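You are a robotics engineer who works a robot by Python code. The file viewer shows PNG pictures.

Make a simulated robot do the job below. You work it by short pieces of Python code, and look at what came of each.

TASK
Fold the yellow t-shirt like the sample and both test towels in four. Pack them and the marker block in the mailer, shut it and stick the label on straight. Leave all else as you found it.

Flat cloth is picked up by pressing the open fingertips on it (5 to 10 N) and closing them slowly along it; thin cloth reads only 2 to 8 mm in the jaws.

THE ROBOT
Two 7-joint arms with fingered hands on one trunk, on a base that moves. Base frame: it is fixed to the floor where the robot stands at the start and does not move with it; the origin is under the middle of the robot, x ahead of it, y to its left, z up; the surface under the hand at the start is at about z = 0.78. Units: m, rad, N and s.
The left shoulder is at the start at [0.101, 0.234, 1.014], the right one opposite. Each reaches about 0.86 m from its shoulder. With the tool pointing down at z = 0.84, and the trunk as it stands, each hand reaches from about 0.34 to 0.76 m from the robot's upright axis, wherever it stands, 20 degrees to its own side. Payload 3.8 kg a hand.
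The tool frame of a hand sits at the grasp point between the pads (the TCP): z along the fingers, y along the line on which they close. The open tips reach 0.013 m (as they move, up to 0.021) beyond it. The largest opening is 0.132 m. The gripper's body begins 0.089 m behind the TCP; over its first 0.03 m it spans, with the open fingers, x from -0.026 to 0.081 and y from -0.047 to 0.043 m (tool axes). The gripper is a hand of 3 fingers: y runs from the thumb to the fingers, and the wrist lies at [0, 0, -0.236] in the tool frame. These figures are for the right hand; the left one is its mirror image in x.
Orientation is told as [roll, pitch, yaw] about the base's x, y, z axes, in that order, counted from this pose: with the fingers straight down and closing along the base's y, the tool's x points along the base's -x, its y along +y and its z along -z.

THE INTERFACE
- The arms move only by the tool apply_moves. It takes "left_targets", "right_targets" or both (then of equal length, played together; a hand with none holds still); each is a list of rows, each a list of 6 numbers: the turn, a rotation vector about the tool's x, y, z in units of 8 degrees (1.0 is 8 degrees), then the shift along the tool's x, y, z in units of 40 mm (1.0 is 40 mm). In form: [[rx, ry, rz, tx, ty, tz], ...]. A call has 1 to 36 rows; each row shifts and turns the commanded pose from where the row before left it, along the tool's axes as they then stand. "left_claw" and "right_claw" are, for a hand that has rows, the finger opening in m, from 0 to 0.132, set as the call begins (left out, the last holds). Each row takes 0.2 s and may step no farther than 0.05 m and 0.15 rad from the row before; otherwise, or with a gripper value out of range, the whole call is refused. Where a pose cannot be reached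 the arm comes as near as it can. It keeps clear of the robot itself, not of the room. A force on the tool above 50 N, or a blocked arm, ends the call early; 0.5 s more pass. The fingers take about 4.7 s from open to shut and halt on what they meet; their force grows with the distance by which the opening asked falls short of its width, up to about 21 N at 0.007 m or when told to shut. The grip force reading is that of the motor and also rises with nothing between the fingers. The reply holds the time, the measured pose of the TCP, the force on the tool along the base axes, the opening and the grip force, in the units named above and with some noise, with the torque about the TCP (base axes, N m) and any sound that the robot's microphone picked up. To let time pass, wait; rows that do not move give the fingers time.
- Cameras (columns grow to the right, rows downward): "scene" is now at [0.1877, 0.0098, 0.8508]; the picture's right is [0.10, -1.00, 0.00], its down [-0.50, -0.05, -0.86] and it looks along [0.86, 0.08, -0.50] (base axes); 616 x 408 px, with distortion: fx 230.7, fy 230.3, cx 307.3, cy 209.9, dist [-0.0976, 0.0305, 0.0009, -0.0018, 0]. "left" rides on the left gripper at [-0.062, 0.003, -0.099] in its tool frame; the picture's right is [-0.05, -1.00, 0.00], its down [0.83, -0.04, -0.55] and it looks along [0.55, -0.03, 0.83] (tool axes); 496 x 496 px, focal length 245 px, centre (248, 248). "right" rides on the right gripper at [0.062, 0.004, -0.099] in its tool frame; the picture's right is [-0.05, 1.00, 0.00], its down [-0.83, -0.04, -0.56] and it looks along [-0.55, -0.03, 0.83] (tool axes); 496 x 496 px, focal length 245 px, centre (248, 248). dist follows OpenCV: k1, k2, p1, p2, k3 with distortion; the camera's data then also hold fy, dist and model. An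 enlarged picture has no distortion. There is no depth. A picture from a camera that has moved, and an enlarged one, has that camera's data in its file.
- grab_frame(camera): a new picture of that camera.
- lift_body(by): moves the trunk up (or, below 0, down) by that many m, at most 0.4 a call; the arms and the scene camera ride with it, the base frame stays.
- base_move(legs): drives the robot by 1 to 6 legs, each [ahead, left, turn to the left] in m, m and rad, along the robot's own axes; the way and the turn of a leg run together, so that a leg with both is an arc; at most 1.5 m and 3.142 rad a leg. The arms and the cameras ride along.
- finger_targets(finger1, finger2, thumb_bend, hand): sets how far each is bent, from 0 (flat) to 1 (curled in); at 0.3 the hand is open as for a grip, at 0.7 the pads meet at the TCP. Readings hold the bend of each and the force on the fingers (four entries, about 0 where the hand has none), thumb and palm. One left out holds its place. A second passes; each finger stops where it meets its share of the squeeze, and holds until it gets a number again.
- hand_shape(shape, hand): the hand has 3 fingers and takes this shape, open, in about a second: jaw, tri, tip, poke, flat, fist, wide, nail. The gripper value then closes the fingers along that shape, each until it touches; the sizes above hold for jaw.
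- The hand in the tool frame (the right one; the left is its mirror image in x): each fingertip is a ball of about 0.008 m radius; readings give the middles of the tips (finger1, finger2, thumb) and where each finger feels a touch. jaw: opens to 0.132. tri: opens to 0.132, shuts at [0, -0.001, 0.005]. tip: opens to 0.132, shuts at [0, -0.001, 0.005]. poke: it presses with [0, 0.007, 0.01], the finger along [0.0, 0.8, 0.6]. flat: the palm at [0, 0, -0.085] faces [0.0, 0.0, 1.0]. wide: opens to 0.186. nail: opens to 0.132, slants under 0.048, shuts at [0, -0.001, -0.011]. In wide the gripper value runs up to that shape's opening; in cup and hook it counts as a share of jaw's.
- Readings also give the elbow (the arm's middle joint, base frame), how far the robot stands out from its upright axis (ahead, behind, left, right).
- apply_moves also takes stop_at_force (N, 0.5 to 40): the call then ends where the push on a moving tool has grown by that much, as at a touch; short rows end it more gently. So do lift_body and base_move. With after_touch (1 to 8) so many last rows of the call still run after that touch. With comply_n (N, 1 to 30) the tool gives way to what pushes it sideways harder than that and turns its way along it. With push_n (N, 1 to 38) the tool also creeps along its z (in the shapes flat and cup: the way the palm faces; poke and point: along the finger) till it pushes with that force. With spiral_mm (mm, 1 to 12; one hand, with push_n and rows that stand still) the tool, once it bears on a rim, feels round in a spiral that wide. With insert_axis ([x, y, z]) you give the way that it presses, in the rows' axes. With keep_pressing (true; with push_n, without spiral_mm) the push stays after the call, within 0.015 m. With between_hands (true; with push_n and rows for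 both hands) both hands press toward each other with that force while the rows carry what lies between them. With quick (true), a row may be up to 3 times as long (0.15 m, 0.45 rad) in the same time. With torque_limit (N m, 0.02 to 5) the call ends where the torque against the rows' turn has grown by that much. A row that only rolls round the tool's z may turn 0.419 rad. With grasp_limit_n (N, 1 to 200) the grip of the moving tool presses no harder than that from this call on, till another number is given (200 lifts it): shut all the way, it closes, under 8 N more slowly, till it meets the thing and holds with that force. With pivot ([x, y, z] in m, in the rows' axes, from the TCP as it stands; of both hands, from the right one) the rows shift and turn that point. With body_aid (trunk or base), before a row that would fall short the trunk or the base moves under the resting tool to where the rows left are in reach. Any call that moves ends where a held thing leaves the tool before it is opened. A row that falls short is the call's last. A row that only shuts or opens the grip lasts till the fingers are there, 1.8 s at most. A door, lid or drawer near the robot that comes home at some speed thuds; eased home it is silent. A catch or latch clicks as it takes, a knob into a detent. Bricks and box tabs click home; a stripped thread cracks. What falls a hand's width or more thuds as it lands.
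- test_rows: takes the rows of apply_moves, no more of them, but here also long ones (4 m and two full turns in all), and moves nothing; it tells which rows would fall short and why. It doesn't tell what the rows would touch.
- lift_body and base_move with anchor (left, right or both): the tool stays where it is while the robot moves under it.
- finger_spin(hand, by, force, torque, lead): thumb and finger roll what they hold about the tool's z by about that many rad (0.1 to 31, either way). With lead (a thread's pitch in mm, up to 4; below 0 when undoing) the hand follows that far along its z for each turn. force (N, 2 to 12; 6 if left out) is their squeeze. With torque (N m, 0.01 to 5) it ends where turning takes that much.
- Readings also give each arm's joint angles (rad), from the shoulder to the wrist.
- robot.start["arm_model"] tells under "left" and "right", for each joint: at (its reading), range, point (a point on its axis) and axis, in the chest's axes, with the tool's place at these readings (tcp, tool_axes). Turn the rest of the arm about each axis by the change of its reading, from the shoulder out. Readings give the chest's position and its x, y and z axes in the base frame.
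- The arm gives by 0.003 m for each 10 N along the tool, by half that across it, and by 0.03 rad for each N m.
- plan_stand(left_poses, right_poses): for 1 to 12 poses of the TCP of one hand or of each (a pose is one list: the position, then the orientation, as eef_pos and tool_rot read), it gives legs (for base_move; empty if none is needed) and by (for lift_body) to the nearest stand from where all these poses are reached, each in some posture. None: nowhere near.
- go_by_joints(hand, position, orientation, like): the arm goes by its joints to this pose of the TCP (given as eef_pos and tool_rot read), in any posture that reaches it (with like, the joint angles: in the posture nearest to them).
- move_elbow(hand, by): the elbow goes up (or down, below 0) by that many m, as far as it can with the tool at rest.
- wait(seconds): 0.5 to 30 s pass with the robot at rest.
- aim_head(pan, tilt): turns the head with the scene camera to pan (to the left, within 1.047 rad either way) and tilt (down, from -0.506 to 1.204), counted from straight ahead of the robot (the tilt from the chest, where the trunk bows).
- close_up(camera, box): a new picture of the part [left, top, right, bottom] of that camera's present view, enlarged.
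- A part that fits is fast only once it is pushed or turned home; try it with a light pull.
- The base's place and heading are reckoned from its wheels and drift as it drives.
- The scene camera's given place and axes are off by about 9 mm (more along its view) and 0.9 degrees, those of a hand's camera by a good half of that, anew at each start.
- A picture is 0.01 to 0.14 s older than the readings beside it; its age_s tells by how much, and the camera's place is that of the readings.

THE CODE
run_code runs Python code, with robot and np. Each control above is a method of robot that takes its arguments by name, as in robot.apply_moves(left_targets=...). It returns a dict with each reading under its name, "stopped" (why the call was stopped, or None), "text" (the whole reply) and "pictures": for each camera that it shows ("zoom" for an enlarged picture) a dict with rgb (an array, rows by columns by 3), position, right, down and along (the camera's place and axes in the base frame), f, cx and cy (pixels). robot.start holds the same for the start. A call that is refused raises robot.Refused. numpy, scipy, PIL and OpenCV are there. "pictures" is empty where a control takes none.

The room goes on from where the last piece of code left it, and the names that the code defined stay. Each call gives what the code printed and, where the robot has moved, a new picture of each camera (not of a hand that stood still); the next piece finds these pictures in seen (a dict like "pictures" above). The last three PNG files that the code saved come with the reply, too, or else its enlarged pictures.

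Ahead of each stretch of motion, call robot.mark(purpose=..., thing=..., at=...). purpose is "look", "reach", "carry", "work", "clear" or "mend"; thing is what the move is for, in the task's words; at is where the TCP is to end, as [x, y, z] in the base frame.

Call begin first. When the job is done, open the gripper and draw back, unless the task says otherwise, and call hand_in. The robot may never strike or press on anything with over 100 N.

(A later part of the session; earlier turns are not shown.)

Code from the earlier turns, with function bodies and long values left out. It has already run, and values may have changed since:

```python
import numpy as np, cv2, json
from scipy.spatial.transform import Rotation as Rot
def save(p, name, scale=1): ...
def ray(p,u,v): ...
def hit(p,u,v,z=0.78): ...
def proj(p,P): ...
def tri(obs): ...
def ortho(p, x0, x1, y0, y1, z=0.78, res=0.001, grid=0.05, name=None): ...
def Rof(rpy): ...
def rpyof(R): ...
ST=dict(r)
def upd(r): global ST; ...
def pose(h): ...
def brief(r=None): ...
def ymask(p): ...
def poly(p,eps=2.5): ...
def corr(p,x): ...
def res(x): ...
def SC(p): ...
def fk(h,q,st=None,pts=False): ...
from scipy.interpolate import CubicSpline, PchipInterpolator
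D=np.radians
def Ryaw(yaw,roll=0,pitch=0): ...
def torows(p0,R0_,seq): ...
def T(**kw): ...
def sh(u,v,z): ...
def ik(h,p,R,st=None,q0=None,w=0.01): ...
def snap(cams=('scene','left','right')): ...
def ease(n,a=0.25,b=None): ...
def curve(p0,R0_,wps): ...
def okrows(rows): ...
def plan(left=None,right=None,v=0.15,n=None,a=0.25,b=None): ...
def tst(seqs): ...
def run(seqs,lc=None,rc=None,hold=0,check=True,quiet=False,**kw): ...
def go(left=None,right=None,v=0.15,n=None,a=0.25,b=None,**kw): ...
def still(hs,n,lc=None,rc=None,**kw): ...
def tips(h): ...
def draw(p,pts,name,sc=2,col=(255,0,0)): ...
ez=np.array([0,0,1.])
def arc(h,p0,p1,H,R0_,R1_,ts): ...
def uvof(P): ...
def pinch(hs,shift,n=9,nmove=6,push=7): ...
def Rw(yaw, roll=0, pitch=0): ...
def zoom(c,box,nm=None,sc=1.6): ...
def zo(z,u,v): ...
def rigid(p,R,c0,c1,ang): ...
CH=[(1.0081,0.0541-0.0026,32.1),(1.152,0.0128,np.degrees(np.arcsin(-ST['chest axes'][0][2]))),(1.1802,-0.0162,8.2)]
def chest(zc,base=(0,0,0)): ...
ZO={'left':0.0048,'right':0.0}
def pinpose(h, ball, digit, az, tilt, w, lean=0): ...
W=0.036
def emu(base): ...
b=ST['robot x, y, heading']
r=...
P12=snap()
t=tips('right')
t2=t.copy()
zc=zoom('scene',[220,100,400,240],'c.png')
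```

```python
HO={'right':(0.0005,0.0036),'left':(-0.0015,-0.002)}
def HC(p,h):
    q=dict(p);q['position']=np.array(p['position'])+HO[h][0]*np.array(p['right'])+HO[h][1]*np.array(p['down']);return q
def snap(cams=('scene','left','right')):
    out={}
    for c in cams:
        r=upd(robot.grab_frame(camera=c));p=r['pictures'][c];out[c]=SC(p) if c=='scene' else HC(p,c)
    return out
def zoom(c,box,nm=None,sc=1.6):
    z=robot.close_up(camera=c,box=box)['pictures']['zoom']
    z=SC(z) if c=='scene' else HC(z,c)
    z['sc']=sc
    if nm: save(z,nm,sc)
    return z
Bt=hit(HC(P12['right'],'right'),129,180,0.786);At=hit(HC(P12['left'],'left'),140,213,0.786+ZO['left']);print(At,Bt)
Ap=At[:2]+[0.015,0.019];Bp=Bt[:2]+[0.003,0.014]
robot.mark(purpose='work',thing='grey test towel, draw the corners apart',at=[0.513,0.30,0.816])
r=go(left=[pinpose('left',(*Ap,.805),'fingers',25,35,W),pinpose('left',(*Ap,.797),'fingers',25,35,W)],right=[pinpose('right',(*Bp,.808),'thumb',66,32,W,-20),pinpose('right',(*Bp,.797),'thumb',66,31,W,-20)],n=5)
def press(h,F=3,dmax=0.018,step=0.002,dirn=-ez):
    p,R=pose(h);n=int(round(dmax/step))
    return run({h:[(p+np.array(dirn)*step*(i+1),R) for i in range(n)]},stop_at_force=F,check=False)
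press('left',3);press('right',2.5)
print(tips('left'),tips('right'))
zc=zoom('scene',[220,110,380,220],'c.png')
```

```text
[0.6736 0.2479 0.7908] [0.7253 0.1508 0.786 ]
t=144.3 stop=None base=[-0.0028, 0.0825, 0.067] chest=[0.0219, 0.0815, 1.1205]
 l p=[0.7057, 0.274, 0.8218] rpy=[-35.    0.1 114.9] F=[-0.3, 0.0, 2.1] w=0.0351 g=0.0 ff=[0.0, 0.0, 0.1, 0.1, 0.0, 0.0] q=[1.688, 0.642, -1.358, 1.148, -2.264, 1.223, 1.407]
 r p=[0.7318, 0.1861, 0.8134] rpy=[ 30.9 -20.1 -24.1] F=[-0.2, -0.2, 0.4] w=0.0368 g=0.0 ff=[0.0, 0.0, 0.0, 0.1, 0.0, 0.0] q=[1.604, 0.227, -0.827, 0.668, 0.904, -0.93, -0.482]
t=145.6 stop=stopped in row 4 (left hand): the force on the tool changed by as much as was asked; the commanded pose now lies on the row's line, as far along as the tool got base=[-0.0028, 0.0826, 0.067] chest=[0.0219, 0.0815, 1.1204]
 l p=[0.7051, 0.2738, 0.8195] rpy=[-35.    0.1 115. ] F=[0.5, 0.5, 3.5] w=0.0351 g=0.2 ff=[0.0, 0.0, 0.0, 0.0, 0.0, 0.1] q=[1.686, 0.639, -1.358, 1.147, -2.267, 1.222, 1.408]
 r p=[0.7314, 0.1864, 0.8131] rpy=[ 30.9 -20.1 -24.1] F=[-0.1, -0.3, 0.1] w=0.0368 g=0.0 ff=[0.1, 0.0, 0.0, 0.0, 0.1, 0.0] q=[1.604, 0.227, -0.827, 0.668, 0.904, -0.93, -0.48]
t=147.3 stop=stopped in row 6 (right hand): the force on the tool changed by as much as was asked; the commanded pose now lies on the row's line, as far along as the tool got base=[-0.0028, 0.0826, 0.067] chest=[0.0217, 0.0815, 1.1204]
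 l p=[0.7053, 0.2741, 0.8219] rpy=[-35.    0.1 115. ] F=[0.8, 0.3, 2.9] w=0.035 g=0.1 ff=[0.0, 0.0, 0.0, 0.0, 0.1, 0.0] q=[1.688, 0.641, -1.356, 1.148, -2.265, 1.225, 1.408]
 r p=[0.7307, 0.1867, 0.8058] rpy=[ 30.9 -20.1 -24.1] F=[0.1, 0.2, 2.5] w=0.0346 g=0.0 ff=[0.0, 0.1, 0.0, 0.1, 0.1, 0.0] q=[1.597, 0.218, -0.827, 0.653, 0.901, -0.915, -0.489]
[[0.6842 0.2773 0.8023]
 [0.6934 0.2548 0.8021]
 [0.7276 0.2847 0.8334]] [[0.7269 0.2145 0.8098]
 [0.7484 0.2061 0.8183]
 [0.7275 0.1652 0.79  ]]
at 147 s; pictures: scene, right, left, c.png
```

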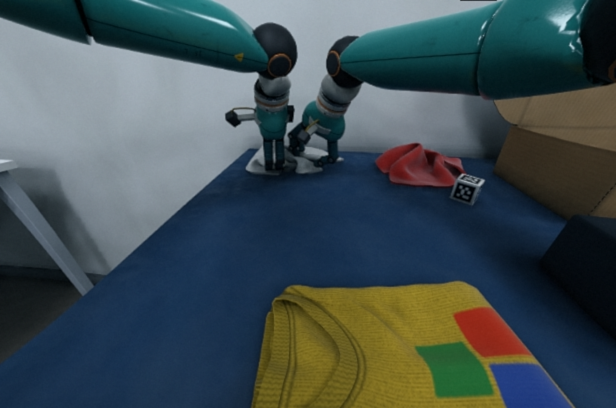

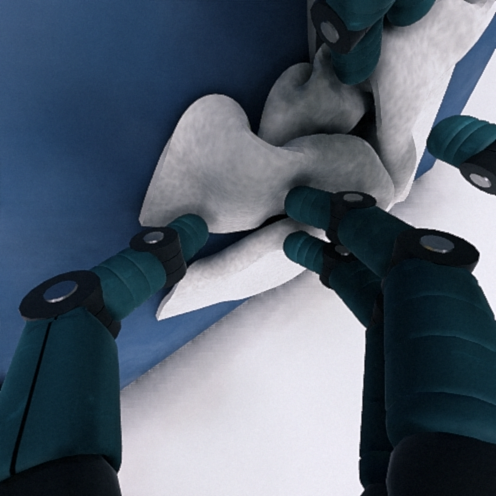

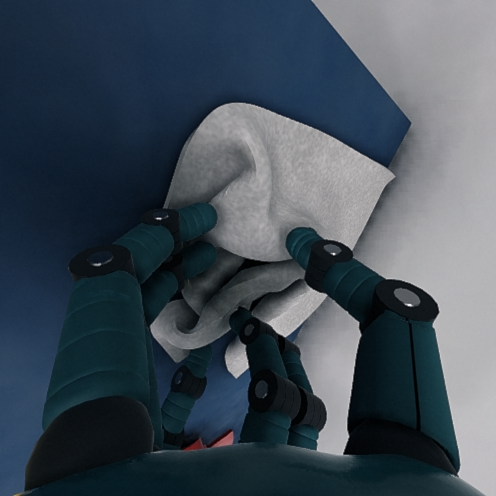

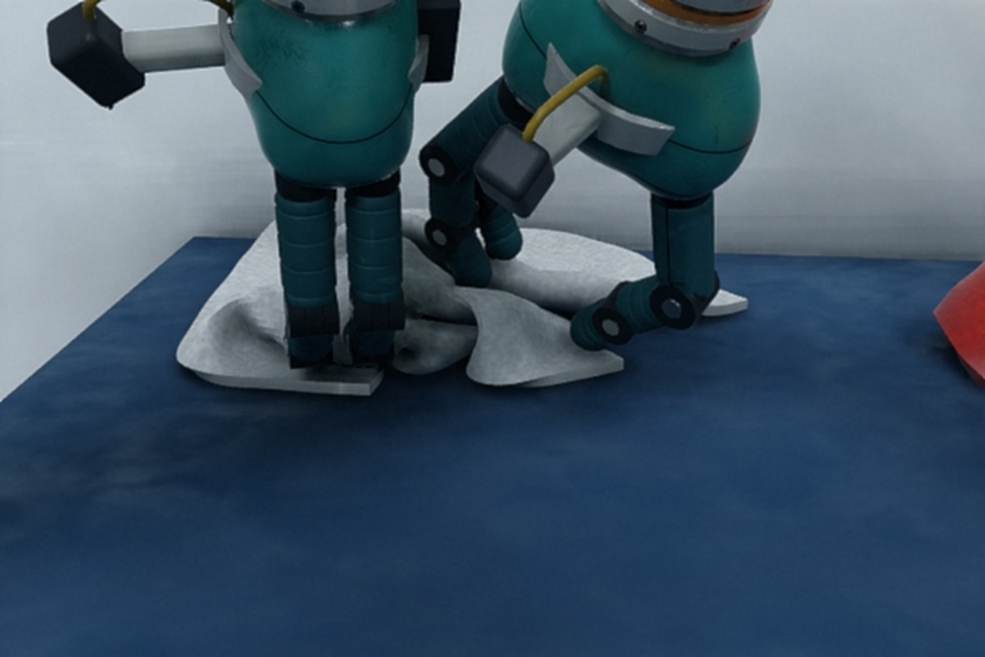

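```python
def pinpath(h,digit,keys,ts,w=W):
    K=np.array(keys,float);f=PchipInterpolator(np.linspace(0,1,len(K)),K)
    return [pinpose(h,k[:3],digit,k[3],k[4],w,k[5]) for k in f(ts)]
KL=[(.6888,.266,.7960,25,35,0),(.64,.285,.7925,8,26,0),(.57,.303,.7915,-20,23,0),(.50,.315,.7915,-45,22,0)]
KR=[(.7275,.165,.789,66,31,-20),(.665,.135,.789,60,27,-13),(.585,.105,.789,52,24,-5),(.50,.078,.789,45,22,0)]
ts=ease(18,.2)
sq={'left':pinpath('left','fingers',KL,ts),'right':pinpath('right','thumb',KR,ts)}
r=run({h:s[:9] for h,s in sq.items()})
zc=zoom('scene',[190,120,400,260],'c.png')
```

```text
t=149.6 stop=None base=[-0.0028, 0.0826, 0.067] chest=[0.0216, 0.0814, 1.1205]
 l p=[0.6293, 0.2924, 0.8141] rpy=[-24.4   0.3  84.7] F=[0.9, -1.3, 6.0] w=0.0361 g=0.0 ff=[0.0, 0.0, 0.1, 0.0, 0.1, 0.0] q=[1.592, 0.953, -1.3, 1.511, -1.988, 1.089, 0.859]
 r p=[0.6377, 0.1393, 0.8043] rpy=[ 25.2  -9.  -34. ] F=[0.3, -0.3, 3.3] w=0.036 g=0.1 ff=[0.1, 0.0, 0.0, 0.1, 0.0, 0.0] q=[1.405, 0.428, -0.805, 1.269, 0.834, -1.304, -0.007]
at 150 s; pictures: scene, right, left, c.png
```

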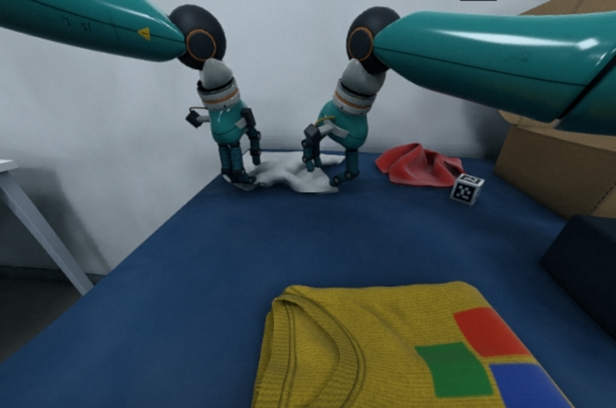

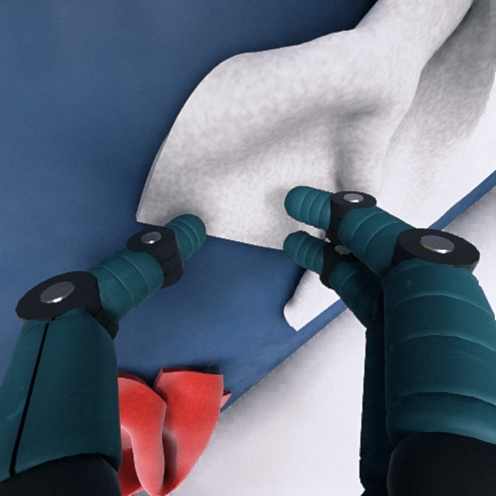

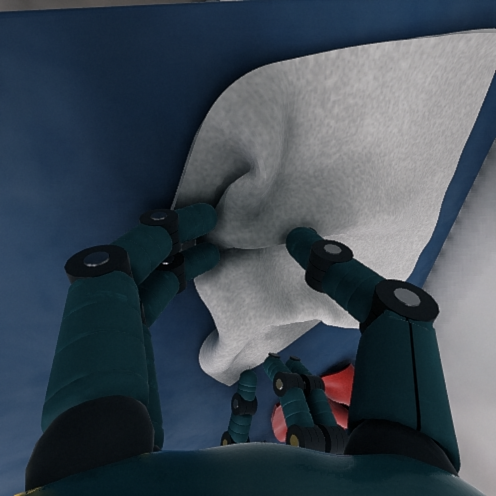

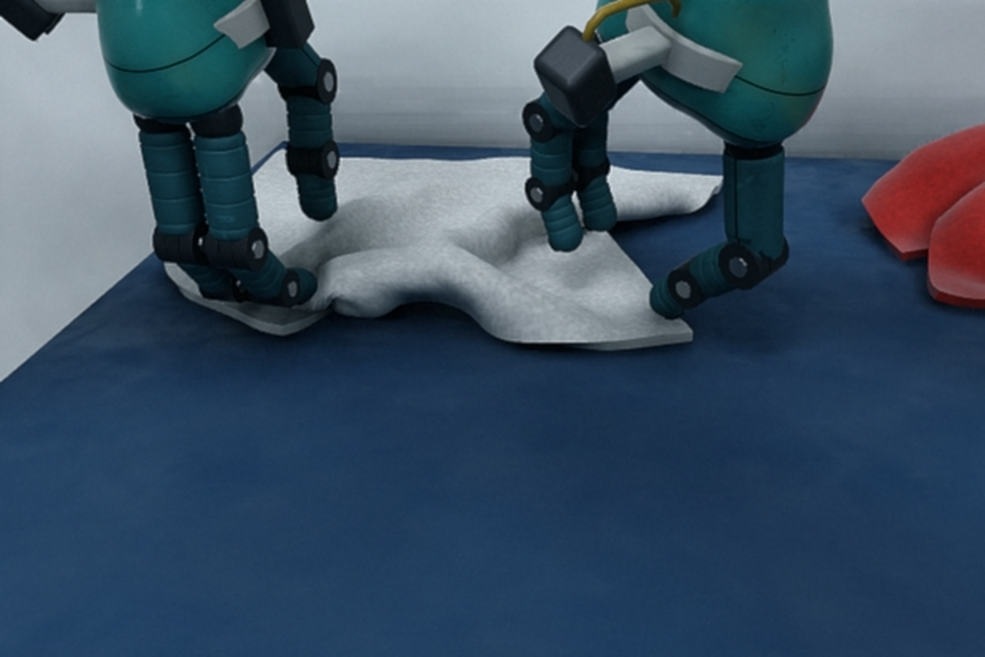

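```python
r=run({h:[(p+ez*(0.001 if h=='left' else 0),R) for p,R in s[9:]] for h,s in sq.items()})
P13=snap()
zc=zoom('scene',[150,130,410,300],'c.png')
ortho(P13['scene'],0.35,0.9,-0.05,0.42,z=0.786,name='a.png');
```

```text
t=152.2 stop=None base=[-0.0028, 0.0826, 0.067] chest=[0.0218, 0.0812, 1.1206]
 l p=[0.5166, 0.2987, 0.8123] rpy=[-21.6   0.1  45. ] F=[1.7, -0.8, 8.3] w=0.0356 g=0.1 ff=[0.0, 0.0, 0.0, 0.0, 0.0, 0.0] q=[1.504, 1.237, -1.307, 1.862, -1.728, 0.953, 0.15]
 r p=[0.5165, 0.0942, 0.8018] rpy=[ 22.1   0.4 -44.7] F=[0.1, 0.0, 0.3] w=0.0354 g=0.1 ff=[0.0, 0.0, 0.1, 0.0, 0.6, 0.0] q=[1.182, 0.581, -0.75, 1.81, 0.846, -1.548, 0.424]
at 152 s; pictures: scene, right, left, c.png, a.png
```

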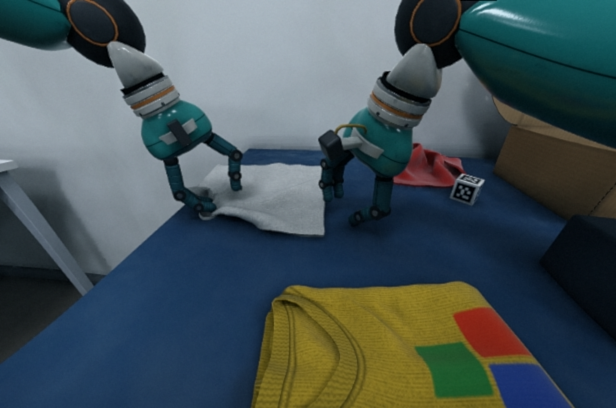

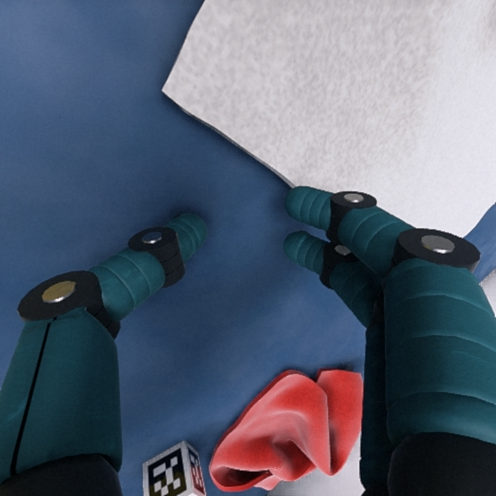

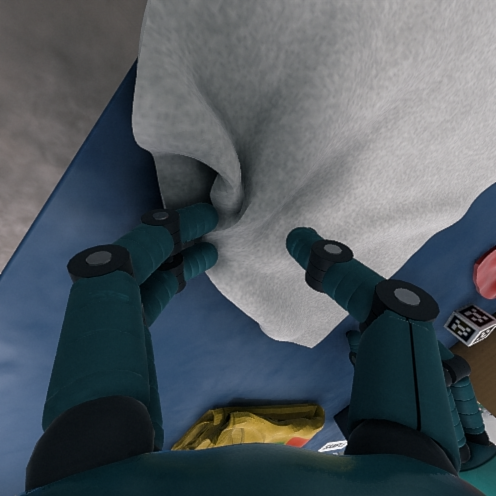

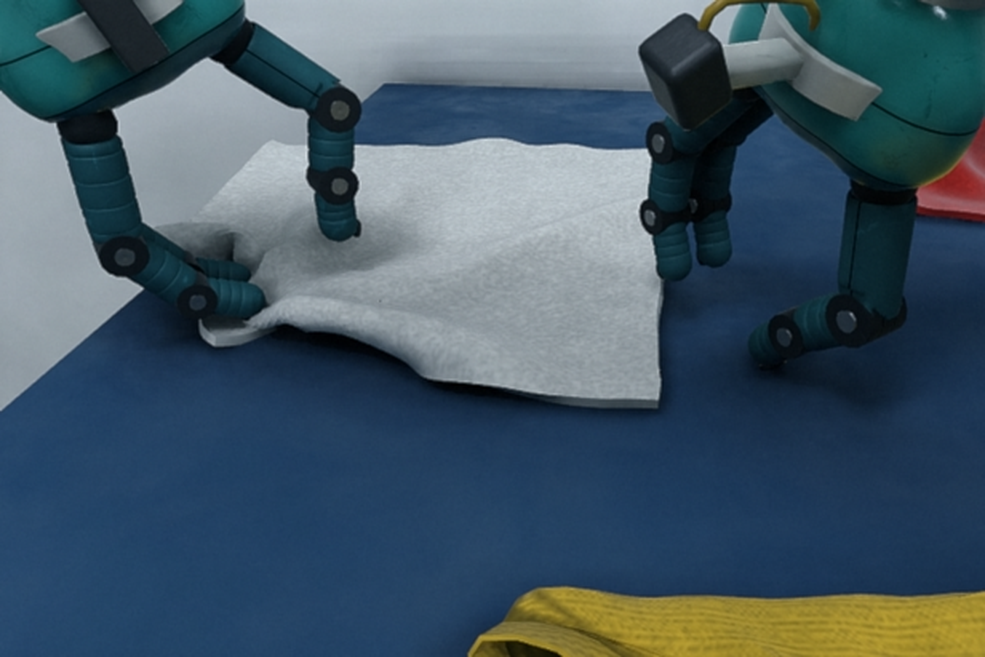

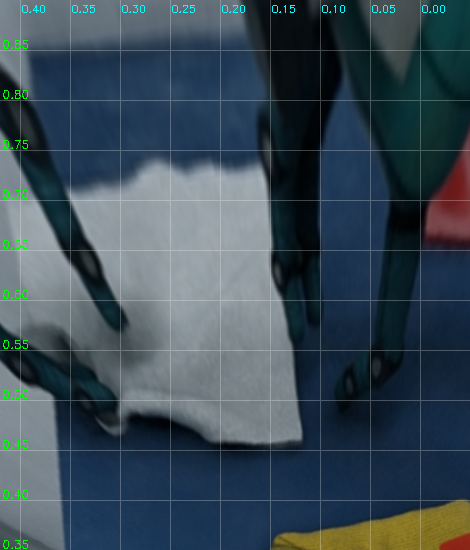

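```python
Bt=hit(P13['right'],163,91,0.786);print(Bt,hit(P13['right'],205,2,0.786),hit(P13['right'],290,184,0.786))
dg=np.array([np.cos(D(47)),np.sin(D(47)),0]);th=Bt+dg*0.017
robot.mark(purpose='reach',thing='grey test towel, near right corner',at=list(th+dg*.027))
r=go(right=[pinpose('right',(.492,.088,.812),'thumb',46,15,W),pinpose('right',(th[0]+.004,th[1]-.008,.815),'thumb',47,3,W),pinpose('right',(th[0],th[1],.799),'thumb',47,0,W)],n=7)
P14=snap(['right']);t=tips('right');t2=t.copy();t2[:,2]=0.786;draw(P14['right'],t2,'b.png')
```

```text
[0.4585 0.12   0.786 ] [0.455  0.1513 0.786 ] [0.5302 0.128  0.786 ]
t=153.9 stop=None base=[-0.0028, 0.0826, 0.067] chest=[0.0219, 0.0813, 1.1202]
 l p=[0.5164, 0.2988, 0.8127] rpy=[-21.5   0.1  45. ] F=[1.3, -0.2, 8.7] w=0.0351 g=0.0 ff=[0.2, 0.0, 0.1, 0.0, 0.0, 0.0] q=[1.506, 1.239, -1.307, 1.864, -1.726, 0.956, 0.15]
 r p=[0.4885, 0.1522, 0.8026] rpy=[ -0.1  -0.1 -43.3] F=[-0.2, 0.0, 0.0] w=0.0353 g=0.1 ff=[0.0, 0.0, 0.0, 0.0, 0.0, 0.0] q=[1.48, 0.323, -0.913, 1.388, 1.054, -1.787, 0.454]
at 154 s; pictures: scene, right, b.png
```

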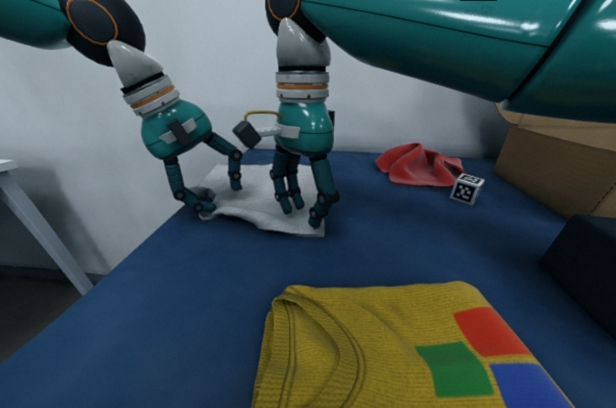

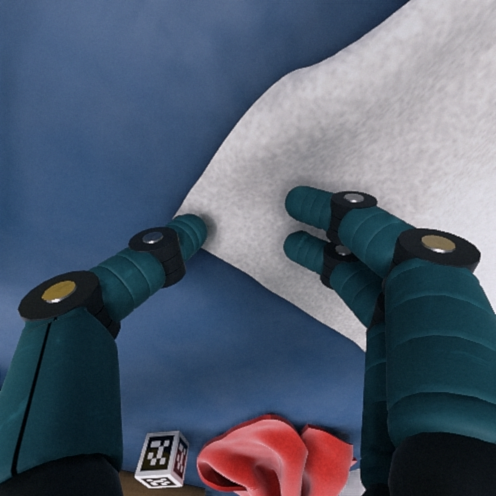

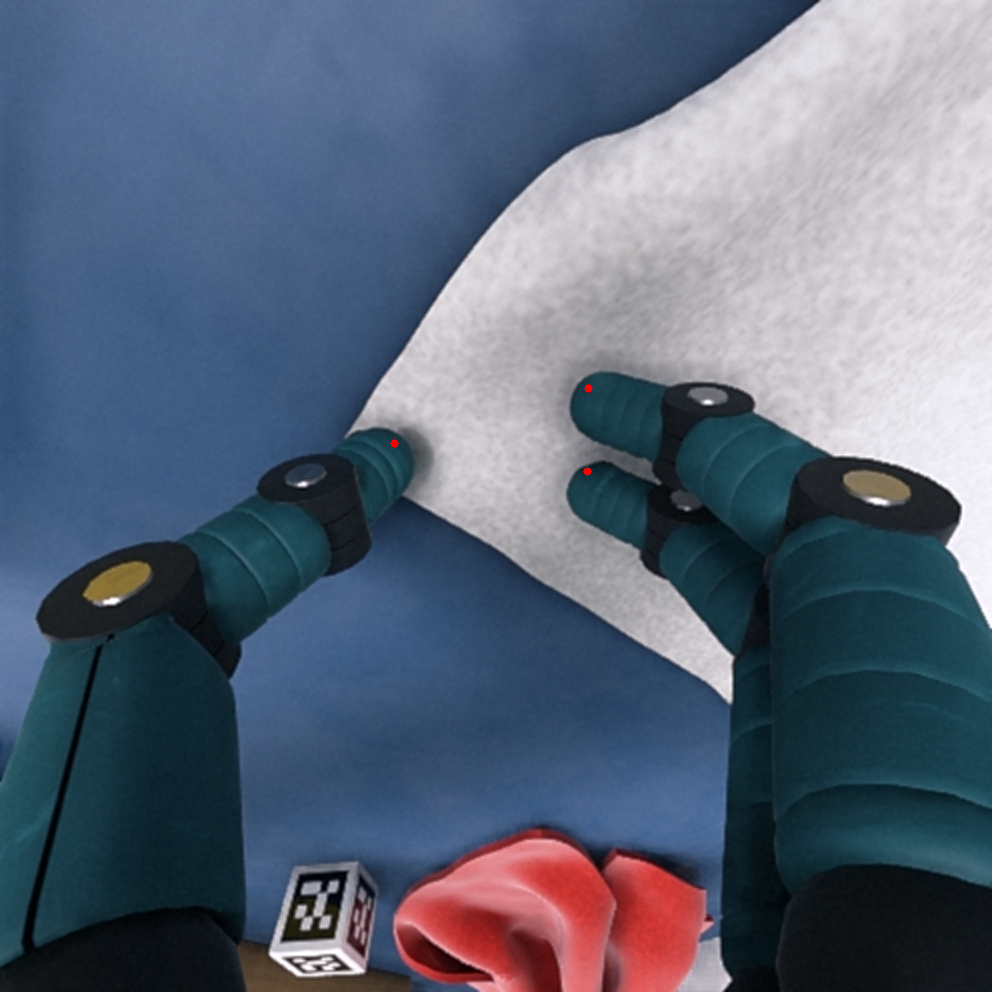

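```python
r=go(right=[(pose('right')[0]-ez*.005,None)],n=2,quiet=True)
pinch(['right'],{'right':dg*0.012},n=9,nmove=6,push=6)
zr=zoom('right',[130,130,370,370],'a.png',1.4)
pl,Rl=pose('left');pr,Rr=pose('right')
robot.mark(purpose='work',thing='grey test towel, spread it',at=list(pr+[0,-.07,.008]))
r=go(left=[(pl+[-.004,.004,.025],Rw(45)@Rot.from_euler('x',D(10)).as_matrix()),(pl+[-.01,-.01,.05],Rw(45))],right=[(pr+[0,-.008,.006],None),(pr+[0,-.07,.008],None)],n=8)
P14=snap();zc=zoom('scene',[170,130,430,300],'c.png')
```

```text
t=155.6 stop=None base=[-0.0028, 0.0826, 0.067] chest=[0.0216, 0.0812, 1.1203]
 l p=[0.5163, 0.2988, 0.812] rpy=[-21.6   0.1  45. ] F=[1.5, -0.5, 7.8] w=0.0361 g=0.1 ff=[0.1, 0.1, 0.0, 0.1, 0.0, 0.1] q=[1.504, 1.237, -1.307, 1.862, -1.73, 0.955, 0.15]
 r p=[0.4891, 0.1524, 0.7937] rpy=[  0.1  -0.2 -43.3] F=[0.1, -0.3, 6.3] w=0.0356 g=0.0 ff=[0.1, 0.0, 0.1, 0.0, 0.0, 0.1] q=[1.468, 0.321, -0.922, 1.379, 1.04, -1.768, 0.447]
t=157.9 stop=None base=[-0.0028, 0.0826, 0.067] chest=[0.0214, 0.0813, 1.12]
 l p=[0.5161, 0.2991, 0.8124] rpy=[-21.5   0.1  45. ] F=[1.0, -0.2, 8.4] w=0.0351 g=0.0 ff=[0.0, 0.0, 0.0, 0.1, 0.1, 0.0] q=[1.506, 1.239, -1.307, 1.864, -1.728, 0.956, 0.148]
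 r p=[0.4976, 0.1625, 0.7949] rpy=[  0.3  -0.2 -43.3] F=[1.1, 1.3, 7.8] w=0.0 g=10.6 ff=[0.0, 0.1, 0.1, 0.0, 0.0, 0.0] q=[1.492, 0.291, -0.922, 1.311, 1.037, -1.751, 0.421]
right [[0.0116, 0.0065, 0.0064], [-0.0126, 0.0052, 0.0068], [-0.0003, -0.0116, 0.0046]]
t=160.5 stop=None base=[-0.0028, 0.0826, 0.067] chest=[0.0219, 0.0816, 1.1205]
 l p=[0.5056, 0.2894, 0.8585] rpy=[-0.3 -0.1 45.2] F=[-0.3, -0.6, 0.3] w=0.0361 g=0.0 ff=[0.1, 0.0, 0.0, 0.1, 0.0, 0.0] q=[1.738, 1.049, -1.353, 1.691, -1.553, 1.431, 0.175]
 r p=[0.4977, 0.091, 0.7995] rpy=[  0.   -0.2 -43.3] F=[-0.2, 0.3, 0.1] w=0.0 g=21.0 ff=[0.0, 0.0, 0.0, 0.0, 0.0, 0.1] q=[1.435, 0.504, -0.935, 1.527, 1.127, -1.754, 0.433]
at 160 s; pictures: scene, right, left, a.png, c.png
```

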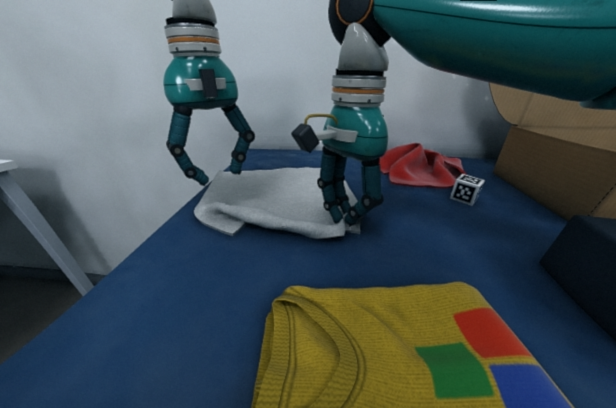

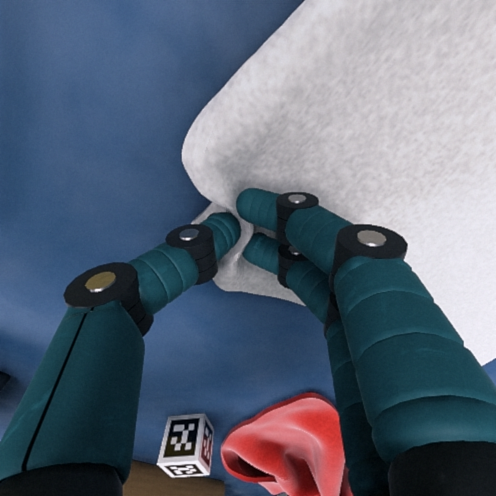

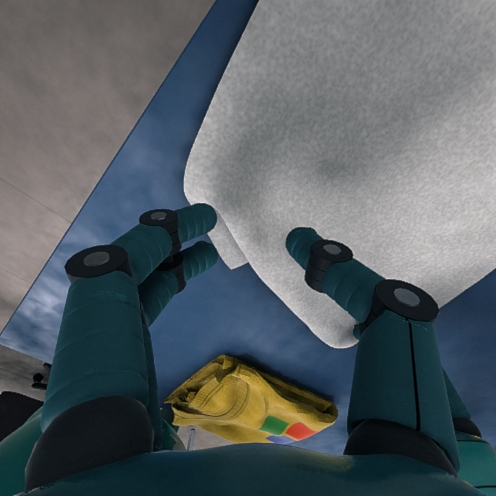

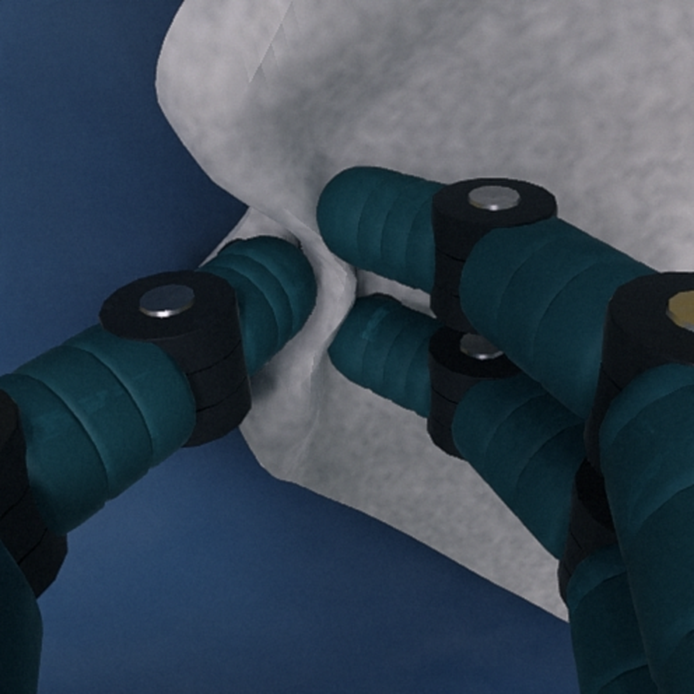

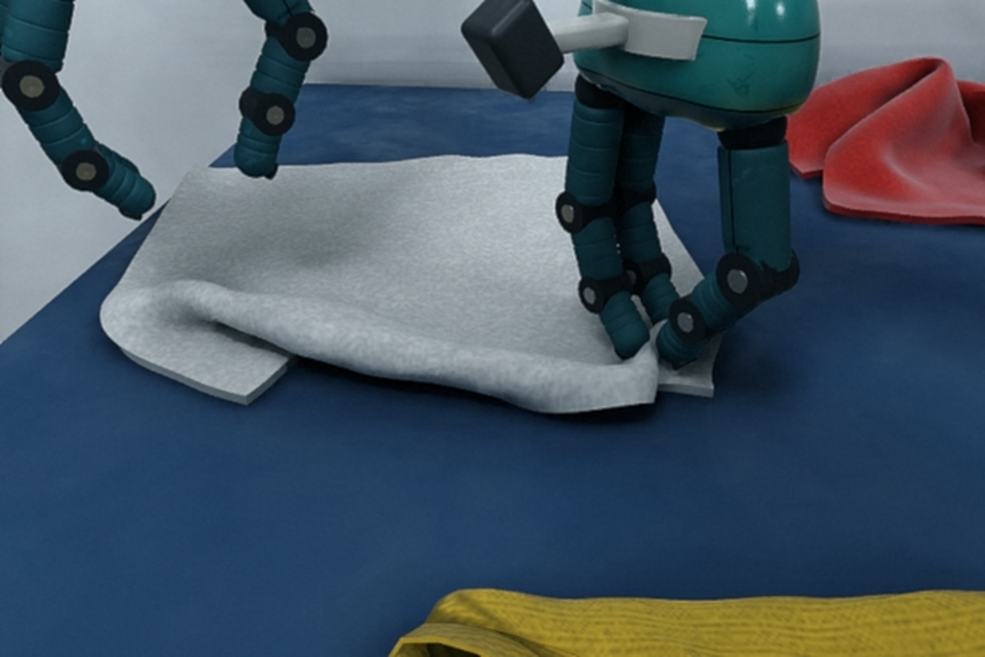

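```python
At=hit(P14['left'],231,269,0.786+ZO['left']);print(At,hit(P14['left'],208,235,0.791),hit(P14['left'],248,262,0.791),tri([(P14['left'],231,269),zo(zc,247,397)]))
def pin1(h,ball,az,tilt,lean,w=W):
    # pose with the lower of the two fingers at `ball`
    p,R=pinpose(h,ball,'fingers',az,tilt,w,lean);ex=R[:,0]*0.012
    return p+(ex if ex[2]>0 else -ex),R
Ap=At[:2]+0.016*np.array([np.cos(D(22)),np.sin(D(22))])
robot.mark(purpose='work',thing='grey test towel, draw out the pleated corner',at=[0.48,0.30,0.81])
r=go(left=[pin1('left',(*Ap,.825),-35,18,16),pin1('left',(*Ap,.798),-35,20,18)],n=5)
press('left',3);print(tips('left'))
zc=zoom('scene',[170,160,330,270],'c.png')
```

```text
[0.4483 0.2495 0.7908] [0.4586 0.286  0.791 ] [0.4643 0.2454 0.791 ] (array([0.4437, 0.2455, 0.7832]), [0.2437385430471073, 0.30945935110044065])
t=162.0 stop=None base=[-0.0028, 0.0826, 0.067] chest=[0.0224, 0.0816, 1.1195]
 l p=[0.486, 0.2478, 0.8188] rpy=[-19.9 -17.8  54.7] F=[0.1, -0.2, 0.0] w=0.0361 g=0.1 ff=[0.0, 0.1, 0.0, 0.0, 0.0, 0.1] q=[1.656, 1.04, -1.468, 2.131, -2.236, 1.321, 0.859]
 r p=[0.4977, 0.0912, 0.7999] rpy=[ -0.1  -0.1 -43.3] F=[0.0, 0.1, -0.2] w=0.0 g=21.3 ff=[0.1, 0.0, 0.1, 0.0, 0.1, 0.0] q=[1.438, 0.506, -0.934, 1.529, 1.127, -1.758, 0.435]
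t=163.7 stop=stopped in row 6 (left hand): the force on the tool changed by as much as was asked; the commanded pose now lies on the row's line, as far along as the tool got base=[-0.0028, 0.0826, 0.067] chest=[0.0222, 0.0815, 1.1195]
 l p=[0.4858, 0.2475, 0.8113] rpy=[-19.8 -17.8  54.6] F=[0.0, -0.1, 1.9] w=0.0349 g=0.0 ff=[0.1, 0.0, 0.0, 0.1, 0.0, 0.0] q=[1.642, 1.031, -1.471, 2.121, -2.251, 1.316, 0.86]
 r p=[0.4974, 0.0912, 0.7995] rpy=[ -0.1  -0.1 -43.3] F=[-0.1, 0.2, -0.1] w=0.0 g=20.9 ff=[0.0, 0.0, 0.1, 0.0, 0.0, 0.1] q=[1.438, 0.504, -0.934, 1.529, 1.127, -1.758, 0.435]
[[0.4759 0.2732 0.8013]
 [0.4639 0.2543 0.7956]
 [0.5069 0.231  0.8158]]
at 164 s; pictures: scene, left, c.png
```

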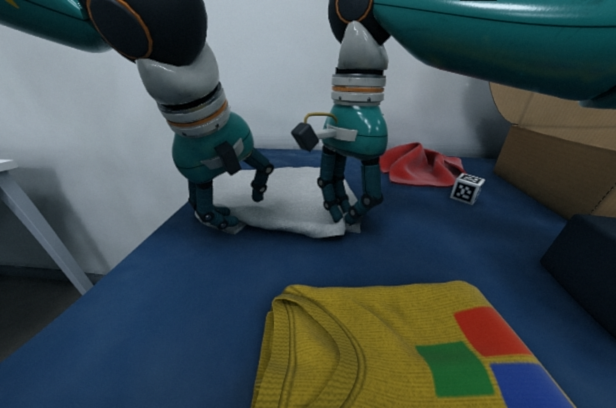

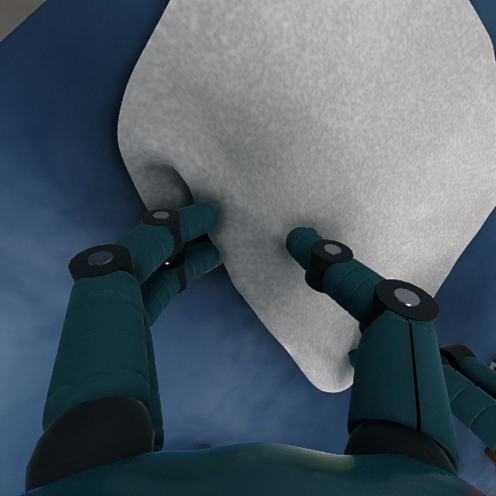

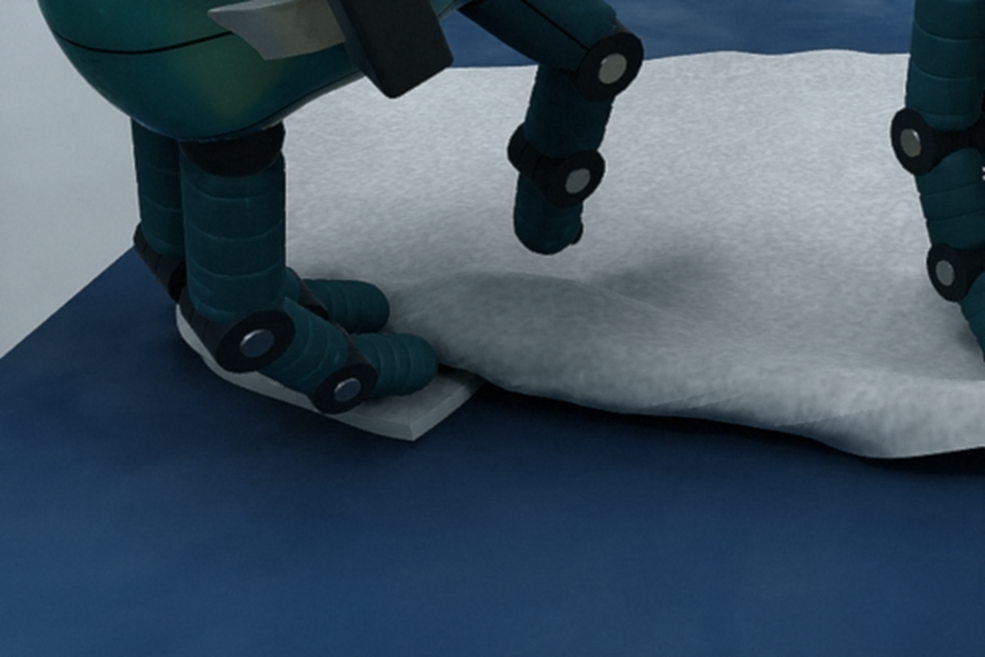

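```python
pl,Rl=pose('left');pr,Rr=pose('right')
Q=Rot.from_euler('z',D(-10)).as_matrix();bl=tips('left')[1]
r=go(left=[(Q@(pl-bl)+bl+[-0.022,0.045,-0.001],Q@Rl)],right=[(pr+[-0.015,-0.027,0],None)],n=8)
P15=snap();zc=zoom('scene',[150,140,420,300],'c.png')
```

```text
t=165.8 stop=None base=[-0.0028, 0.0826, 0.067] chest=[0.0223, 0.0814, 1.1195]
 l p=[0.4623, 0.2887, 0.8106] rpy=[-20. -18.  45.] F=[0.4, -2.1, 2.3] w=0.0344 g=0.0 ff=[0.0, 0.1, 0.0, 0.1, 0.0, 0.0] q=[1.59, 1.234, -1.491, 2.244, -2.286, 1.161, 0.668]
 r p=[0.4829, 0.0646, 0.8003] rpy=[ -0.1  -0.1 -43.3] F=[-0.2, 2.1, -0.4] w=0.0 g=21.3 ff=[0.1, 0.0, 0.1, 0.1, 0.0, 0.0] q=[1.386, 0.581, -0.915, 1.655, 1.14, -1.777, 0.464]
at 166 s; pictures: scene, right, left, c.png
```

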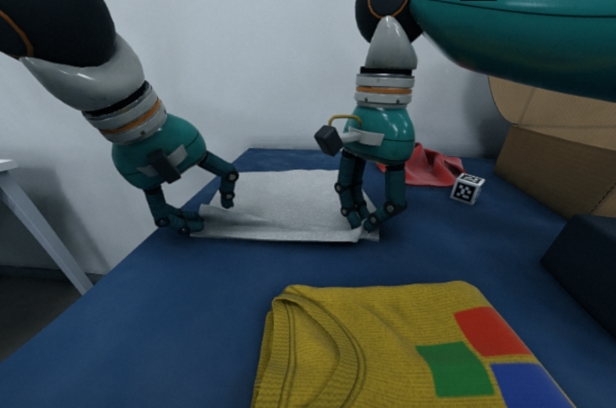

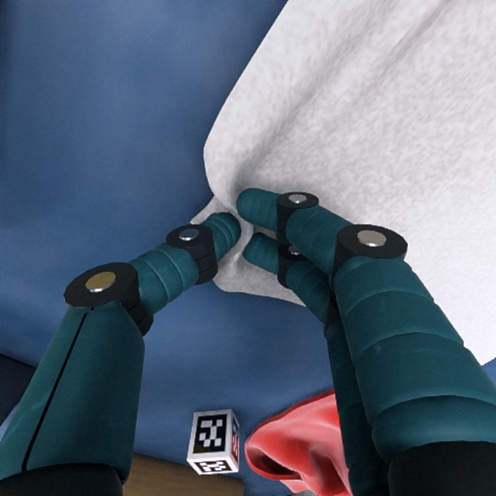

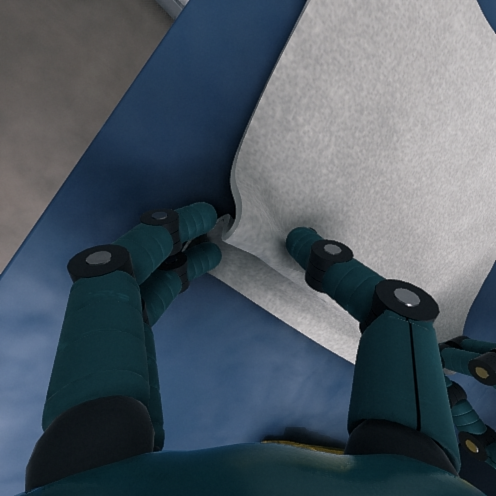

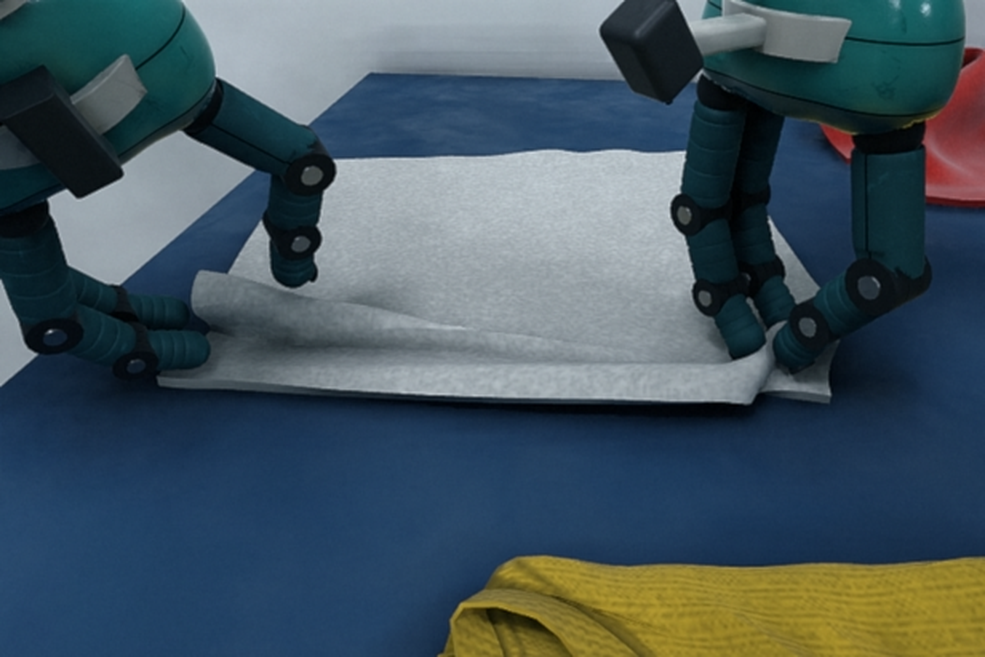

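```python
pl,Rl=pose('left')
r=go(left=[(pl+[-0.035,-0.008,0],None)],right=[(pose('right')[0]+[-0.02,0,0],None)],n=5)
bl=tips('left')[1];print(bl)
robot.mark(purpose='reach',thing='grey test towel, near left corner',at=[0.435,0.27,0.80])
r=go(left=[(pose('left')[0]+ez*.012,None),pinpose('left',(bl[0]+.005,bl[1]-.008,.815),'fingers',-45,0,W)],n=5)
P15=snap();zc=zoom('scene',[130,150,420,320],'c.png');t=tips('left');t2=t.copy();t2[:,2]=0.79;draw(P15['left'],t2,'b.png')
```

```text
t=167.1 stop=None base=[-0.0028, 0.0826, 0.067] chest=[0.0221, 0.0815, 1.1198]
 l p=[0.4275, 0.2819, 0.8106] rpy=[-20.  -18.2  45. ] F=[1.3, -1.1, 3.6] w=0.0358 g=0.2 ff=[0.1, 0.1, 0.1, 0.0, 0.1, 0.0] q=[1.562, 1.239, -1.492, 2.361, -2.349, 1.232, 0.759]
 r p=[0.4626, 0.064, 0.7993] rpy=[ -0.1  -0.1 -43.4] F=[0.0, 1.3, -0.3] w=0.0 g=20.7 ff=[0.0, 0.0, 0.1, 0.0, 0.0, 0.1] q=[1.4, 0.62, -0.974, 1.737, 1.182, -1.747, 0.545]
[0.4063 0.2931 0.7939]
t=168.6 stop=None base=[-0.0028, 0.0826, 0.067] chest=[0.0223, 0.0816, 1.1195]
 l p=[0.4295, 0.2664, 0.8237] rpy=[ 0.   0.  44.7] F=[-0.3, -0.3, 0.1] w=0.0353 g=0.1 ff=[0.0, 0.0, 0.0, 0.1, 0.0, 0.0] q=[1.728, 1.098, -1.457, 1.991, -1.632, 1.33, 0.424]
 r p=[0.4627, 0.0646, 0.7999] rpy=[ -0.1  -0.1 -43.3] F=[-0.2, 0.1, 0.0] w=0.0 g=21.8 ff=[0.0, 0.1, 0.0, 0.0, 0.0, 0.0] q=[1.401, 0.618, -0.974, 1.735, 1.182, -1.749, 0.545]
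at 169 s; pictures: scene, right, left, c.png, b.png
```

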